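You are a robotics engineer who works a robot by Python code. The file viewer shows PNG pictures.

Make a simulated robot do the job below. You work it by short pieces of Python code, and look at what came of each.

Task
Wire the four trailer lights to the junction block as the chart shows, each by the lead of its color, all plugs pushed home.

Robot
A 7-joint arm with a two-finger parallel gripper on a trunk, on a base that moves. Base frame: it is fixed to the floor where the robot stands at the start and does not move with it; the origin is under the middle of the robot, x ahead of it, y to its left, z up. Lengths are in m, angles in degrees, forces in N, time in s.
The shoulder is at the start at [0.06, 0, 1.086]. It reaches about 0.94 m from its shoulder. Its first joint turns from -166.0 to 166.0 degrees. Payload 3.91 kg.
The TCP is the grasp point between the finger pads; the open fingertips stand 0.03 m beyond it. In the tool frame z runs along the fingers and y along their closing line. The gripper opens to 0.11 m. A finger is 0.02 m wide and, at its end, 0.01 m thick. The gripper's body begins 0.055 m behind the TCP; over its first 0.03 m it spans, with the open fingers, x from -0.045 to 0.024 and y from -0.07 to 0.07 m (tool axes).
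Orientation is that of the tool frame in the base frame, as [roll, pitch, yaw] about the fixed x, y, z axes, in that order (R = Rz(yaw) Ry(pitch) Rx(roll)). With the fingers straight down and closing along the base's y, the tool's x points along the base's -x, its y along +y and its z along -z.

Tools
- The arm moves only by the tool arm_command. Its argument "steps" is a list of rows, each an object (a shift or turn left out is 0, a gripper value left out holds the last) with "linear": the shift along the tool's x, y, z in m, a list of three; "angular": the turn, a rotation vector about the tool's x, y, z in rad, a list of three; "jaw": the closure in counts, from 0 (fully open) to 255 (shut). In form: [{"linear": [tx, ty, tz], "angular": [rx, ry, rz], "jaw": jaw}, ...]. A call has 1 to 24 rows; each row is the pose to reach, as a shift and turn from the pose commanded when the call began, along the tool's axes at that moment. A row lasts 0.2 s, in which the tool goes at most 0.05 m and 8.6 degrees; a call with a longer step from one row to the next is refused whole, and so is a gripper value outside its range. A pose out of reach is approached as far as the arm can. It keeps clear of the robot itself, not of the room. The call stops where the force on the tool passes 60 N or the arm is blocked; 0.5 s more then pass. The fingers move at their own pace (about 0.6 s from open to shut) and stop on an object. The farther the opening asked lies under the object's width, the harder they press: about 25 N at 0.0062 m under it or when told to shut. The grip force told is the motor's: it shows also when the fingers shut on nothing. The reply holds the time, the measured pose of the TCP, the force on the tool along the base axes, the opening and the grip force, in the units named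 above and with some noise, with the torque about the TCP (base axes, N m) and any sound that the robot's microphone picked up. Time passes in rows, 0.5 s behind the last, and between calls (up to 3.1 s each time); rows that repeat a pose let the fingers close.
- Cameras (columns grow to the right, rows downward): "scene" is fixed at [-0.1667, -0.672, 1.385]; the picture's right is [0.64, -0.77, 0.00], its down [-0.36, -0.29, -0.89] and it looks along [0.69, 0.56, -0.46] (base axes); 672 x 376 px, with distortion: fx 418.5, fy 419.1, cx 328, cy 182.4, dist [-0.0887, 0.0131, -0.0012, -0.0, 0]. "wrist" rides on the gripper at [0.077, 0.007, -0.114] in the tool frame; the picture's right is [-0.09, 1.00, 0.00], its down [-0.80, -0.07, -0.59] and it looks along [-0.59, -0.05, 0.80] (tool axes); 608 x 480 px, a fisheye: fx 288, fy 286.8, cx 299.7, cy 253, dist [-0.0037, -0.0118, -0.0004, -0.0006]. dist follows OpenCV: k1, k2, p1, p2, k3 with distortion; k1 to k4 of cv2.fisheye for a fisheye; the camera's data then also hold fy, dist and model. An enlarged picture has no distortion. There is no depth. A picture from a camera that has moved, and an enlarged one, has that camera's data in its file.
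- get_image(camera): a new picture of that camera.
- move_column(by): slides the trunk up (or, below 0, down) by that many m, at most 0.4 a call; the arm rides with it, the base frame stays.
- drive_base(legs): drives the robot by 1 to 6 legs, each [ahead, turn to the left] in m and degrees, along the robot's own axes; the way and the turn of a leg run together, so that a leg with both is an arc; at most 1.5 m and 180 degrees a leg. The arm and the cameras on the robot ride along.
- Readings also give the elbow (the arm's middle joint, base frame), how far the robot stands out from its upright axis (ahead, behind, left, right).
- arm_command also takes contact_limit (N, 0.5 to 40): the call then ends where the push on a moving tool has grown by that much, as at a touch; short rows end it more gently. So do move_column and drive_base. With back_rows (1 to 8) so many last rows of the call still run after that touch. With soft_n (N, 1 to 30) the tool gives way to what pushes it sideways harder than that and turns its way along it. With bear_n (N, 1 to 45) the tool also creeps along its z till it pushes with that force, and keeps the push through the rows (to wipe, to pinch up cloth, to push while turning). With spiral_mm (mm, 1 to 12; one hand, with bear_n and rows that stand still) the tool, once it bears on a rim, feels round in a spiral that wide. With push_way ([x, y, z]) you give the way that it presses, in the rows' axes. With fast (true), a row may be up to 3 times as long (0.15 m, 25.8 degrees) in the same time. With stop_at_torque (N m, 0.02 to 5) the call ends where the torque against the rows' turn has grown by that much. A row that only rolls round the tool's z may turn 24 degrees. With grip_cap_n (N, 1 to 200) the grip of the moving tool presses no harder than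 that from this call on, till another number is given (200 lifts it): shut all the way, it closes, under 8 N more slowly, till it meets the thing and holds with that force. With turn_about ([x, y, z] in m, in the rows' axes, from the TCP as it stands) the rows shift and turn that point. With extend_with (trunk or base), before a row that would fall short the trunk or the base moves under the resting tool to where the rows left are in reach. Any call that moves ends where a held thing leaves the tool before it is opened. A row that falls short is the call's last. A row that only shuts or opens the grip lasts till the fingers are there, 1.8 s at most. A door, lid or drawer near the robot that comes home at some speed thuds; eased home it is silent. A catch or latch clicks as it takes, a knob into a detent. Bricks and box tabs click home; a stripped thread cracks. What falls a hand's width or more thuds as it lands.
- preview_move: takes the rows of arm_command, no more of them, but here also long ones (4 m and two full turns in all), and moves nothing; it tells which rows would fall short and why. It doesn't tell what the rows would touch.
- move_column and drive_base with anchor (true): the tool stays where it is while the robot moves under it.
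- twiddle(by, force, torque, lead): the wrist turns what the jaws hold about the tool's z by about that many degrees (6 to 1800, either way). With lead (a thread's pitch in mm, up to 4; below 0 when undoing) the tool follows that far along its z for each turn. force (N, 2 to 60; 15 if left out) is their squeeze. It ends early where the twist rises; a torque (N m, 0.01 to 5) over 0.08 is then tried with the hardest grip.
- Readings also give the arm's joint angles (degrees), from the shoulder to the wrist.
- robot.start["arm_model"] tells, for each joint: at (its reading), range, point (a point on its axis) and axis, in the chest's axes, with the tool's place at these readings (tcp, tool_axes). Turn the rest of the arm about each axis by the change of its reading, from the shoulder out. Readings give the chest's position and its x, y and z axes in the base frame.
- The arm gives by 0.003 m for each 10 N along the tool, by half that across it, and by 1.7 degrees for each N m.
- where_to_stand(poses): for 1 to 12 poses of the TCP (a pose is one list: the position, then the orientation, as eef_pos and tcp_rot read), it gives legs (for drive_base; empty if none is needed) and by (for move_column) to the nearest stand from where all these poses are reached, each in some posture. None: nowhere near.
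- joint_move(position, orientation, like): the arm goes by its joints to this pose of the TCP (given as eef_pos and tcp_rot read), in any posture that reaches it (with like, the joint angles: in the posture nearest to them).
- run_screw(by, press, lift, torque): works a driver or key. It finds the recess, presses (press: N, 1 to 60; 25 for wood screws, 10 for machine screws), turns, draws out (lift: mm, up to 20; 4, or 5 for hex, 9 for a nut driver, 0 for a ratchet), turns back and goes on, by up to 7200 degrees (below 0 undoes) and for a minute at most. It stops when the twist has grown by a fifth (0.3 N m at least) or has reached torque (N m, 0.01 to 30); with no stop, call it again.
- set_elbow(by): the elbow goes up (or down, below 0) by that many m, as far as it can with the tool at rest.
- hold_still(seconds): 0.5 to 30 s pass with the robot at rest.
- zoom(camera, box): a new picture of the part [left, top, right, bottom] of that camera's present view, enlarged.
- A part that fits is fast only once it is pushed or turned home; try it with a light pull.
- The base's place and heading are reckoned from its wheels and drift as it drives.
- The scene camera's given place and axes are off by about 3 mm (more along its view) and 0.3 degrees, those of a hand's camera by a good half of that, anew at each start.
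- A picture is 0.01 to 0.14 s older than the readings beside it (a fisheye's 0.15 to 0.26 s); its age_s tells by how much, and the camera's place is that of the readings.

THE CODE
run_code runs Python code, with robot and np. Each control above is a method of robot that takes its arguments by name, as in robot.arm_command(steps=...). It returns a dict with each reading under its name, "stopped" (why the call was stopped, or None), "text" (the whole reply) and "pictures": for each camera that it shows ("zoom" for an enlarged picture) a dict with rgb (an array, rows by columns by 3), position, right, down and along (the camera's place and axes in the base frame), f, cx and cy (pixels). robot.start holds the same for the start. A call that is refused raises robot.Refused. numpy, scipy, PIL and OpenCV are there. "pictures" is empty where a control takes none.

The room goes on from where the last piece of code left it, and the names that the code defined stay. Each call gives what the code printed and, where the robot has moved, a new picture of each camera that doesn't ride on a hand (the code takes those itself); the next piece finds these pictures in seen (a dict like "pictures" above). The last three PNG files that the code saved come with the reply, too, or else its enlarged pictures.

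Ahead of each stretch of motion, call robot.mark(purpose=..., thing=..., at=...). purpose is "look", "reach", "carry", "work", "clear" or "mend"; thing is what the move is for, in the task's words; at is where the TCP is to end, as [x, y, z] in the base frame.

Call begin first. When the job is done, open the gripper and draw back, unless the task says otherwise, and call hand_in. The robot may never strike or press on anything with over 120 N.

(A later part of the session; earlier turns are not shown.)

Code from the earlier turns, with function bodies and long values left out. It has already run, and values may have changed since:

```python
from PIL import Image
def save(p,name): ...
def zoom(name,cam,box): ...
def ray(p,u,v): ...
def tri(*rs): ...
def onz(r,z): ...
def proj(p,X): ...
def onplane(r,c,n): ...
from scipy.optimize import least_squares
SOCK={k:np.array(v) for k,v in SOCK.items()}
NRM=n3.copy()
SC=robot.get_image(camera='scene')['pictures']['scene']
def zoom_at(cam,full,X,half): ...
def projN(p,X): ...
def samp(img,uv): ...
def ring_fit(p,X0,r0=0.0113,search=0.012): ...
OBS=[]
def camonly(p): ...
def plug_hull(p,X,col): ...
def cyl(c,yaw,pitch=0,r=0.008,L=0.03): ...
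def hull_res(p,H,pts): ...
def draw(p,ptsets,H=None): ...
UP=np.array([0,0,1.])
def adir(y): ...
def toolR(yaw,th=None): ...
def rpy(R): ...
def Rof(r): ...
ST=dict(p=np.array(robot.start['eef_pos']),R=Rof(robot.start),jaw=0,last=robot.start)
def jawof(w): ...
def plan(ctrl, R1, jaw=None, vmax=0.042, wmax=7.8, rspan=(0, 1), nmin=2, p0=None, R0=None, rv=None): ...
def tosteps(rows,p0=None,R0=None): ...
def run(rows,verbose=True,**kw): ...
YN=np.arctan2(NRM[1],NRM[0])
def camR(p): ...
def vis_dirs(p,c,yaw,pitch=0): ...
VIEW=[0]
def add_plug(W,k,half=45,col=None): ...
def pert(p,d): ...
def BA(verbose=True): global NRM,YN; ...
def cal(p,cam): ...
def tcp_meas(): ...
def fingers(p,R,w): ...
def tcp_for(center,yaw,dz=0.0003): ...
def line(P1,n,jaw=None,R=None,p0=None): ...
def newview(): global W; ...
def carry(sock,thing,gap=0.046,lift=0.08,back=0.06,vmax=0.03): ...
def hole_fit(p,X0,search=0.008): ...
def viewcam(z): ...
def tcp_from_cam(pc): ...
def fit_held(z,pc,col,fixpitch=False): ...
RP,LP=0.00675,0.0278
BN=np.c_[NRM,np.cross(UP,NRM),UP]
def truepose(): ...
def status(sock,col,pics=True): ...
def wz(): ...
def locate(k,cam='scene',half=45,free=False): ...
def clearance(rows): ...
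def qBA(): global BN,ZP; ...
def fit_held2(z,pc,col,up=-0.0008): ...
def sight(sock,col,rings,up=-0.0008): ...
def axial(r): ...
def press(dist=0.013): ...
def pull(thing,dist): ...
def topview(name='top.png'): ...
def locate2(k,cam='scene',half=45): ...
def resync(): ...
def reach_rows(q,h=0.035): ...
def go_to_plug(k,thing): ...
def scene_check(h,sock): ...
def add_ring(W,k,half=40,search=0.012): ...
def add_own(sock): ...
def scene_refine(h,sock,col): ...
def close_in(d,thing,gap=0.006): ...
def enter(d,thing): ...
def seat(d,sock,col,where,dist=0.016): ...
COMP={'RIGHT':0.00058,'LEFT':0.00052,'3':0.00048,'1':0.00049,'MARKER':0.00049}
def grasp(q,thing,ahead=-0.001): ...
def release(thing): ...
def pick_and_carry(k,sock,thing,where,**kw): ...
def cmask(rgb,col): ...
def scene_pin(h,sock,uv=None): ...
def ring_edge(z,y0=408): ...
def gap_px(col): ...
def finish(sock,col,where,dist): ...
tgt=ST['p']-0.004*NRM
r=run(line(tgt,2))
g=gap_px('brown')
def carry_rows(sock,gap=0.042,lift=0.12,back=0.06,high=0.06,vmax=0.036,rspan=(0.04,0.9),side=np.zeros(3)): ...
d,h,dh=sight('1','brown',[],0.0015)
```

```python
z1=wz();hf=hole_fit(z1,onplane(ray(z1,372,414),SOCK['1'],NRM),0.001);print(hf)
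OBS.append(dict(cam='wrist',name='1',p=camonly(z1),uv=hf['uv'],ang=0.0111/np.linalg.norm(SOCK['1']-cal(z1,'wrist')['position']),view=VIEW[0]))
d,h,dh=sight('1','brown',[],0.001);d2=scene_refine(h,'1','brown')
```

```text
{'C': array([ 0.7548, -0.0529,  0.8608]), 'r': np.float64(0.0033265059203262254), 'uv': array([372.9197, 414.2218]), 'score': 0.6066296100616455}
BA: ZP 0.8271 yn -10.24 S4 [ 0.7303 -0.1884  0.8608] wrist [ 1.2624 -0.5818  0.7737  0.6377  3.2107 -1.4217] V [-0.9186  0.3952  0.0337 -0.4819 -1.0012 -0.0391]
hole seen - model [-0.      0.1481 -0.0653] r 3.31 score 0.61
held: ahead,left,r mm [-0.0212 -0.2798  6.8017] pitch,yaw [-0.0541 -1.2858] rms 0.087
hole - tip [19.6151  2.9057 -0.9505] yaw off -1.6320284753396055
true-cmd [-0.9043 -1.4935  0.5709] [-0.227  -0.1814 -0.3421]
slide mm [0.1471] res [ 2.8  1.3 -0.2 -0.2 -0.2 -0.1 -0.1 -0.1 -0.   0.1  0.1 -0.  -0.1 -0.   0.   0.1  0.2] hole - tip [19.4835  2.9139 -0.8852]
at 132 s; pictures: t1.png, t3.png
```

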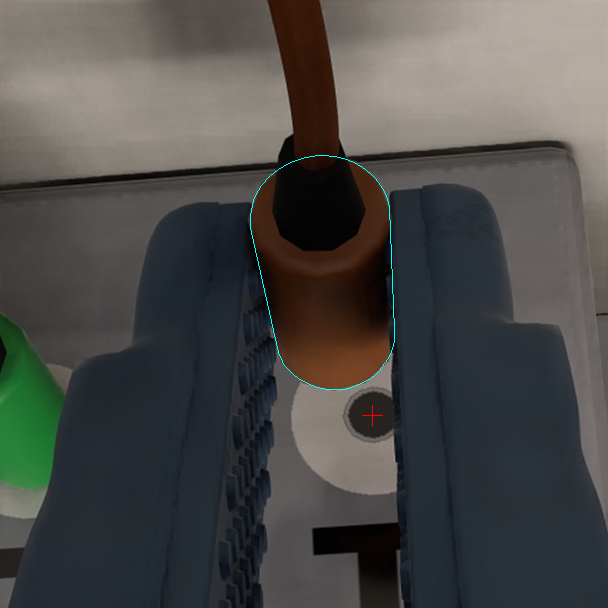

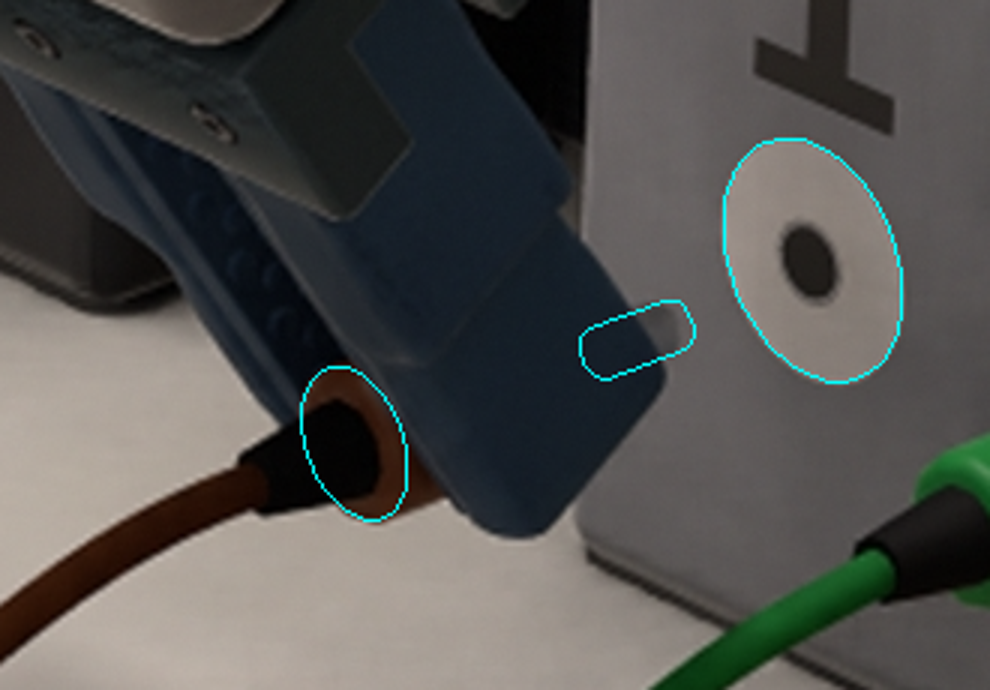

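```python
COMP['1']=0.00053
print(seat(np.array([0.0193,0.0024,-0.0008]),'1','brown','port 1',dist=0.015))
```

```text
t: 133.6 | eef_pos: [0.7167, -0.0449, 0.8836] | tcp_rot: [-180.0, 35.0, 169.6] | ft_force: [-3.8, 1.4, 0.5] | torque: [0.0, 0.03, -0.01] | gripper_width: 0.0123 | grip_force: 25.2 | joint angles: [-4.0, 48.1, -8.9, 96.4, 22.9, 1.5, -12.3]  | EXTRA ["joints allow a turn about the tool's z of: [240.0, -260.0]", 'chest position: [-0.0019, 0.0007, 1.0851]'] | stopped None | err mm [-3.257  -1.1779 -0.2458] deg [-0.     -0.     -0.1512]
enter F [-3.9884  0.7019  0.5   ]
t: 135.4 | eef_pos: [0.7251, -0.0464, 0.8845] | tcp_rot: [-179.7, 34.1, 169.7] | ft_force: [-20.9, 2.7, 2.1] | torque: [0.01, 0.38, 0.01] | gripper_width: 0.0123 | grip_force: 25.4 | joint angles: [-4.6, 49.3, -10.3, 93.6, 23.0, 4.5, -11.8]  | EXTRA ["joints allow a turn about the tool's z of: [230.0, -250.0]", 'chest position: [-0.0012, 0.0006, 1.0865]', 'heard: snap'] | stopped None | err mm [-9.6179 -0.0102  0.6542] deg [-0.0826  0.9296 -0.2213]
press F [-21.047  -1.06    2.1  ] (389, np.float64(421.8), np.float64(32.8)) True
t: 136.4 | eef_pos: [0.7246, -0.0471, 0.8831] | tcp_rot: [-179.8, 35.2, 169.6] | ft_force: [6.6, -1.5, -2.4] | torque: [-0.03, -0.06, 0.0] | gripper_width: 0.0123 | grip_force: 25.0 | joint angles: [-4.2, 48.6, -9.4, 95.3, 22.9, 1.8, -12.0]  | EXTRA ["joints allow a turn about the tool's z of: [240.0, -260.0]", 'chest position: [0.0014, -0.0003, 1.0854]'] | stopped None | err mm [ 2.6846 -3.024  -0.7458] deg [-0.1968 -0.1674 -0.2662]
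pull F [ 6.7616 -0.3023 -2.4   ] (389, np.float64(423.5), np.float64(34.5))
fingertip rel socket [-14.2872   0.3187  -0.4842] cmd [-16.7618   2.2445  -1.4866] force [ 6.7616 -0.3023 -2.4   ]
held: ahead,left,up mm [-1.467  -0.0807  1.8248] pitch,yaw [ 0.0032 -0.2996] rms 0.111
plug centre rel socket [-15.7547   0.2475   1.3406]
True
at 136 s; pictures: scene, t1.png, t2.png
```

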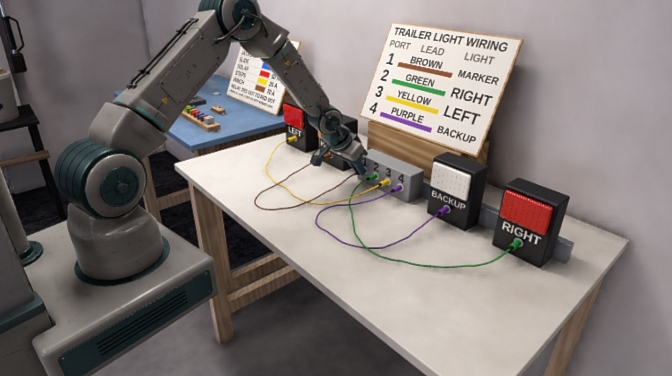

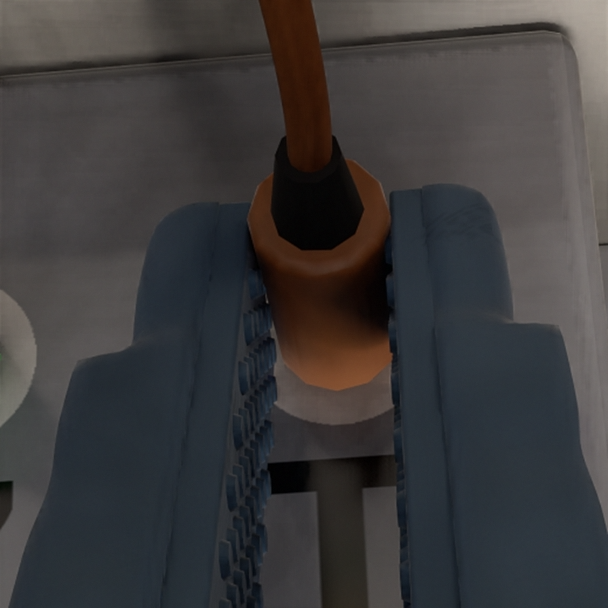

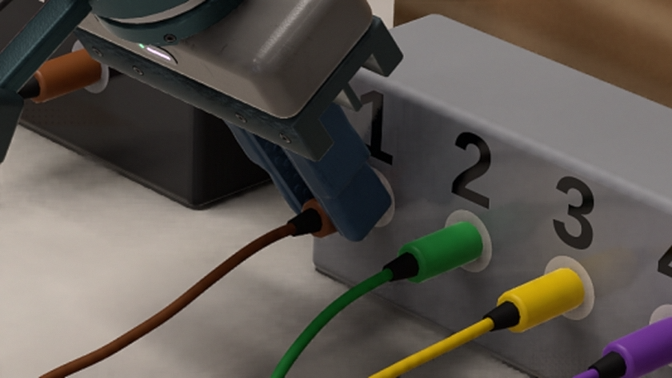

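```python
release('brown lead plug in port 1');assert ST['last']['gripper_width']>0.025
tgt=ST['p']-0.17*NRM+0.22*UP
robot.mark(purpose='clear',thing='wired lights and junction block',at=tgt.tolist())
rows=plan([tgt],ST['R'],vmax=0.04)
for r_ in rows[3:]: r_['jaw']=0
r=run(rows)
tiles=[]
for s,col in (('LEFT','yellow'),('MARKER','brown'),('BACKUP','purple'),('RIGHT','green'),('1','brown'),('2','green'),('3','yellow'),('4','purple')):
    c=SOCK[s]-0.014*NRM;z=cal(zoom_at('scene',SC,c,30),'scene')
    try:
        H=plug_hull(z,c,col);vis=vis_dirs(z,c,YN)
        f=least_squares(lambda q:hull_res(z,H,cyl(c-q[0]*NRM,YN,0,RP,LP))[vis],[0.],x_scale=1e-3,loss='soft_l1',f_scale=0.3);print(s,col,'stands out mm',f.x*1e3,'rms',round(np.sqrt((f.fun**2).mean()),2))
    except Exception as e: print(s,e)
    tiles.append(np.asarray(z['rgb'],np.uint8)[30:300,200:500])
Image.fromarray(np.vstack([np.hstack(tiles[:4]),np.hstack(tiles[4:])])).save('t1.png')
save(robot.zoom(camera='scene',box=[230,20,600,290])['pictures']['zoom'],'t2.png')
save(robot.get_image(camera='wrist')['pictures']['wrist'],'t3.png')
```

```text
t: 137.1 | eef_pos: [0.7223, -0.0457, 0.885] | tcp_rot: [179.8, 34.9, 169.5] | ft_force: [-0.5, -0.4, 0.6] | torque: [-0.04, -0.01, 0.01] | gripper_width: 0.0343 | grip_force: 0.0 | joint angles: [-3.8, 48.6, -9.0, 94.9, 22.8, 2.5, -12.0]  | EXTRA ["joints allow a turn about the tool's z of: [230.0, -250.0]", 'chest position: [0.0004, -0.0007, 1.0856]'] | stopped None | err mm [-2.6096 -1.0828  1.1542] deg [ 0.1793  0.0688 -0.1366]
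t: 139.6 | eef_pos: [0.5556, -0.0149, 1.1048] | tcp_rot: [-180.0, 35.1, 169.7] | ft_force: [-0.3, -0.1, -0.2] | torque: [-0.02, -0.01, 0.02] | gripper_width: 0.1101 | grip_force: 0.1 | joint angles: [-44.0, 9.2, -46.7, 121.5, 2.7, 17.5, 7.8]  | EXTRA ["joints allow a turn about the tool's z of: [220.0, -200.0]", 'chest position: [0.0006, -0.0007, 1.0856]'] | stopped None | err mm [-2.0196 -0.5166  0.9542] deg [-0.0178 -0.0984 -0.0512]
LEFT yellow stands out mm [0.6923] rms 0.21
MARKER brown stands out mm [0.1925] rms 0.19
BACKUP purple stands out mm [-0.2666] rms 0.14
RIGHT green stands out mm [-0.466] rms 0.19
1 brown stands out mm [-0.0312] rms 0.14
2 green stands out mm [-0.2568] rms 0.2
3 yellow stands out mm [-0.205] rms 0.11
4 purple stands out mm [-0.0686] rms 0.15
at 140 s; pictures: scene, t1.png, t2.png, t3.png
```

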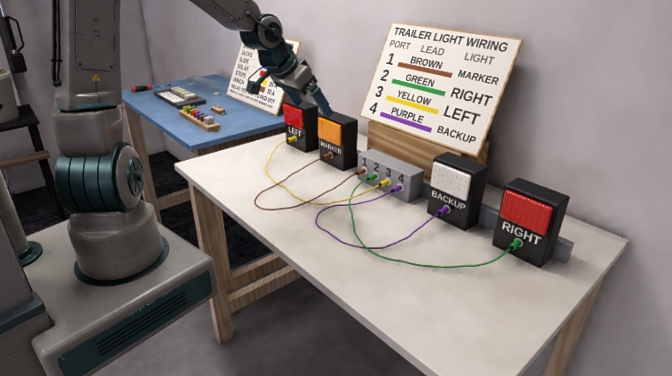

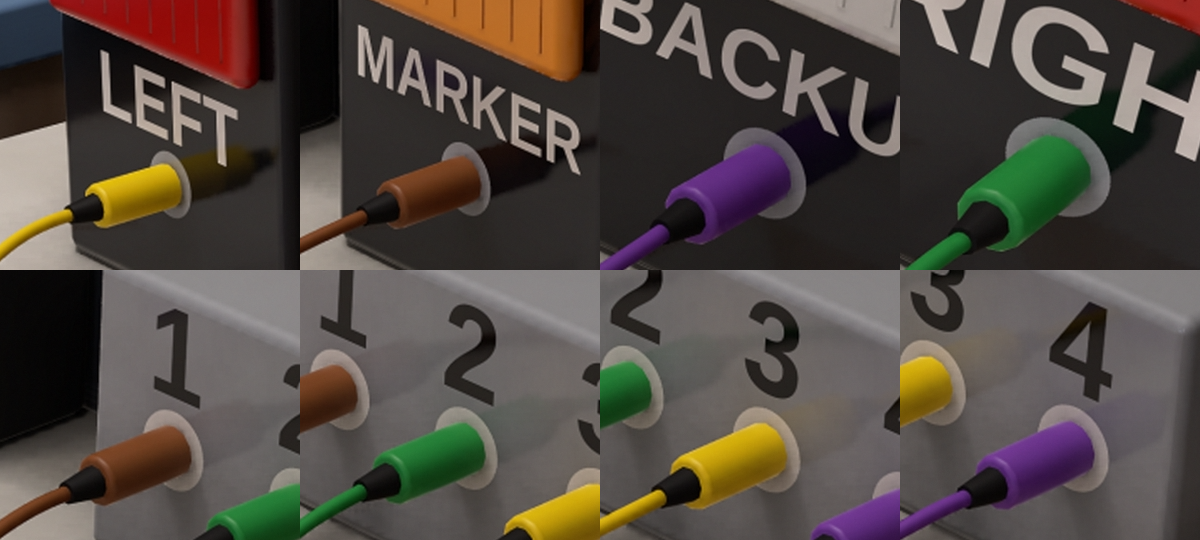

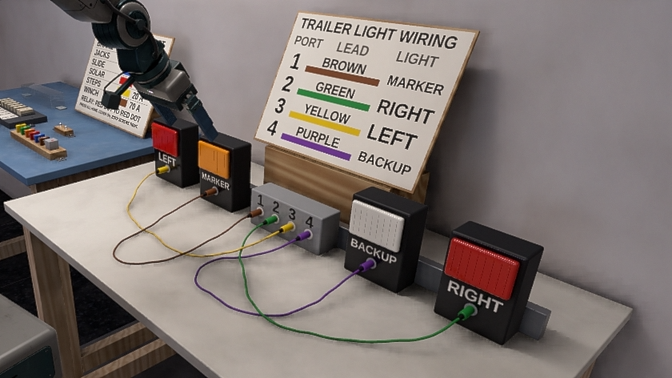

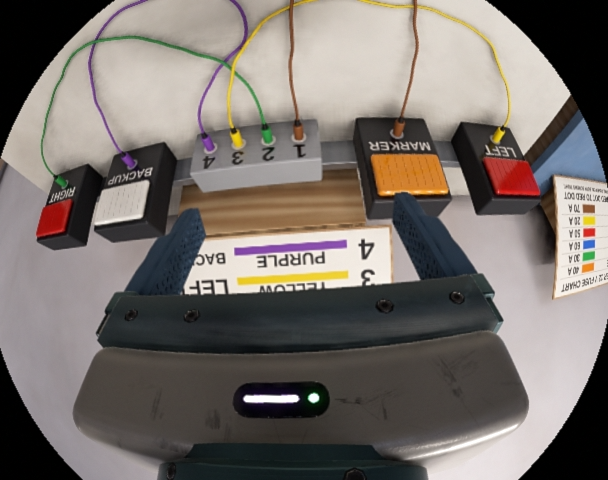

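Request:
hand_in()

```text
Handed in.
```

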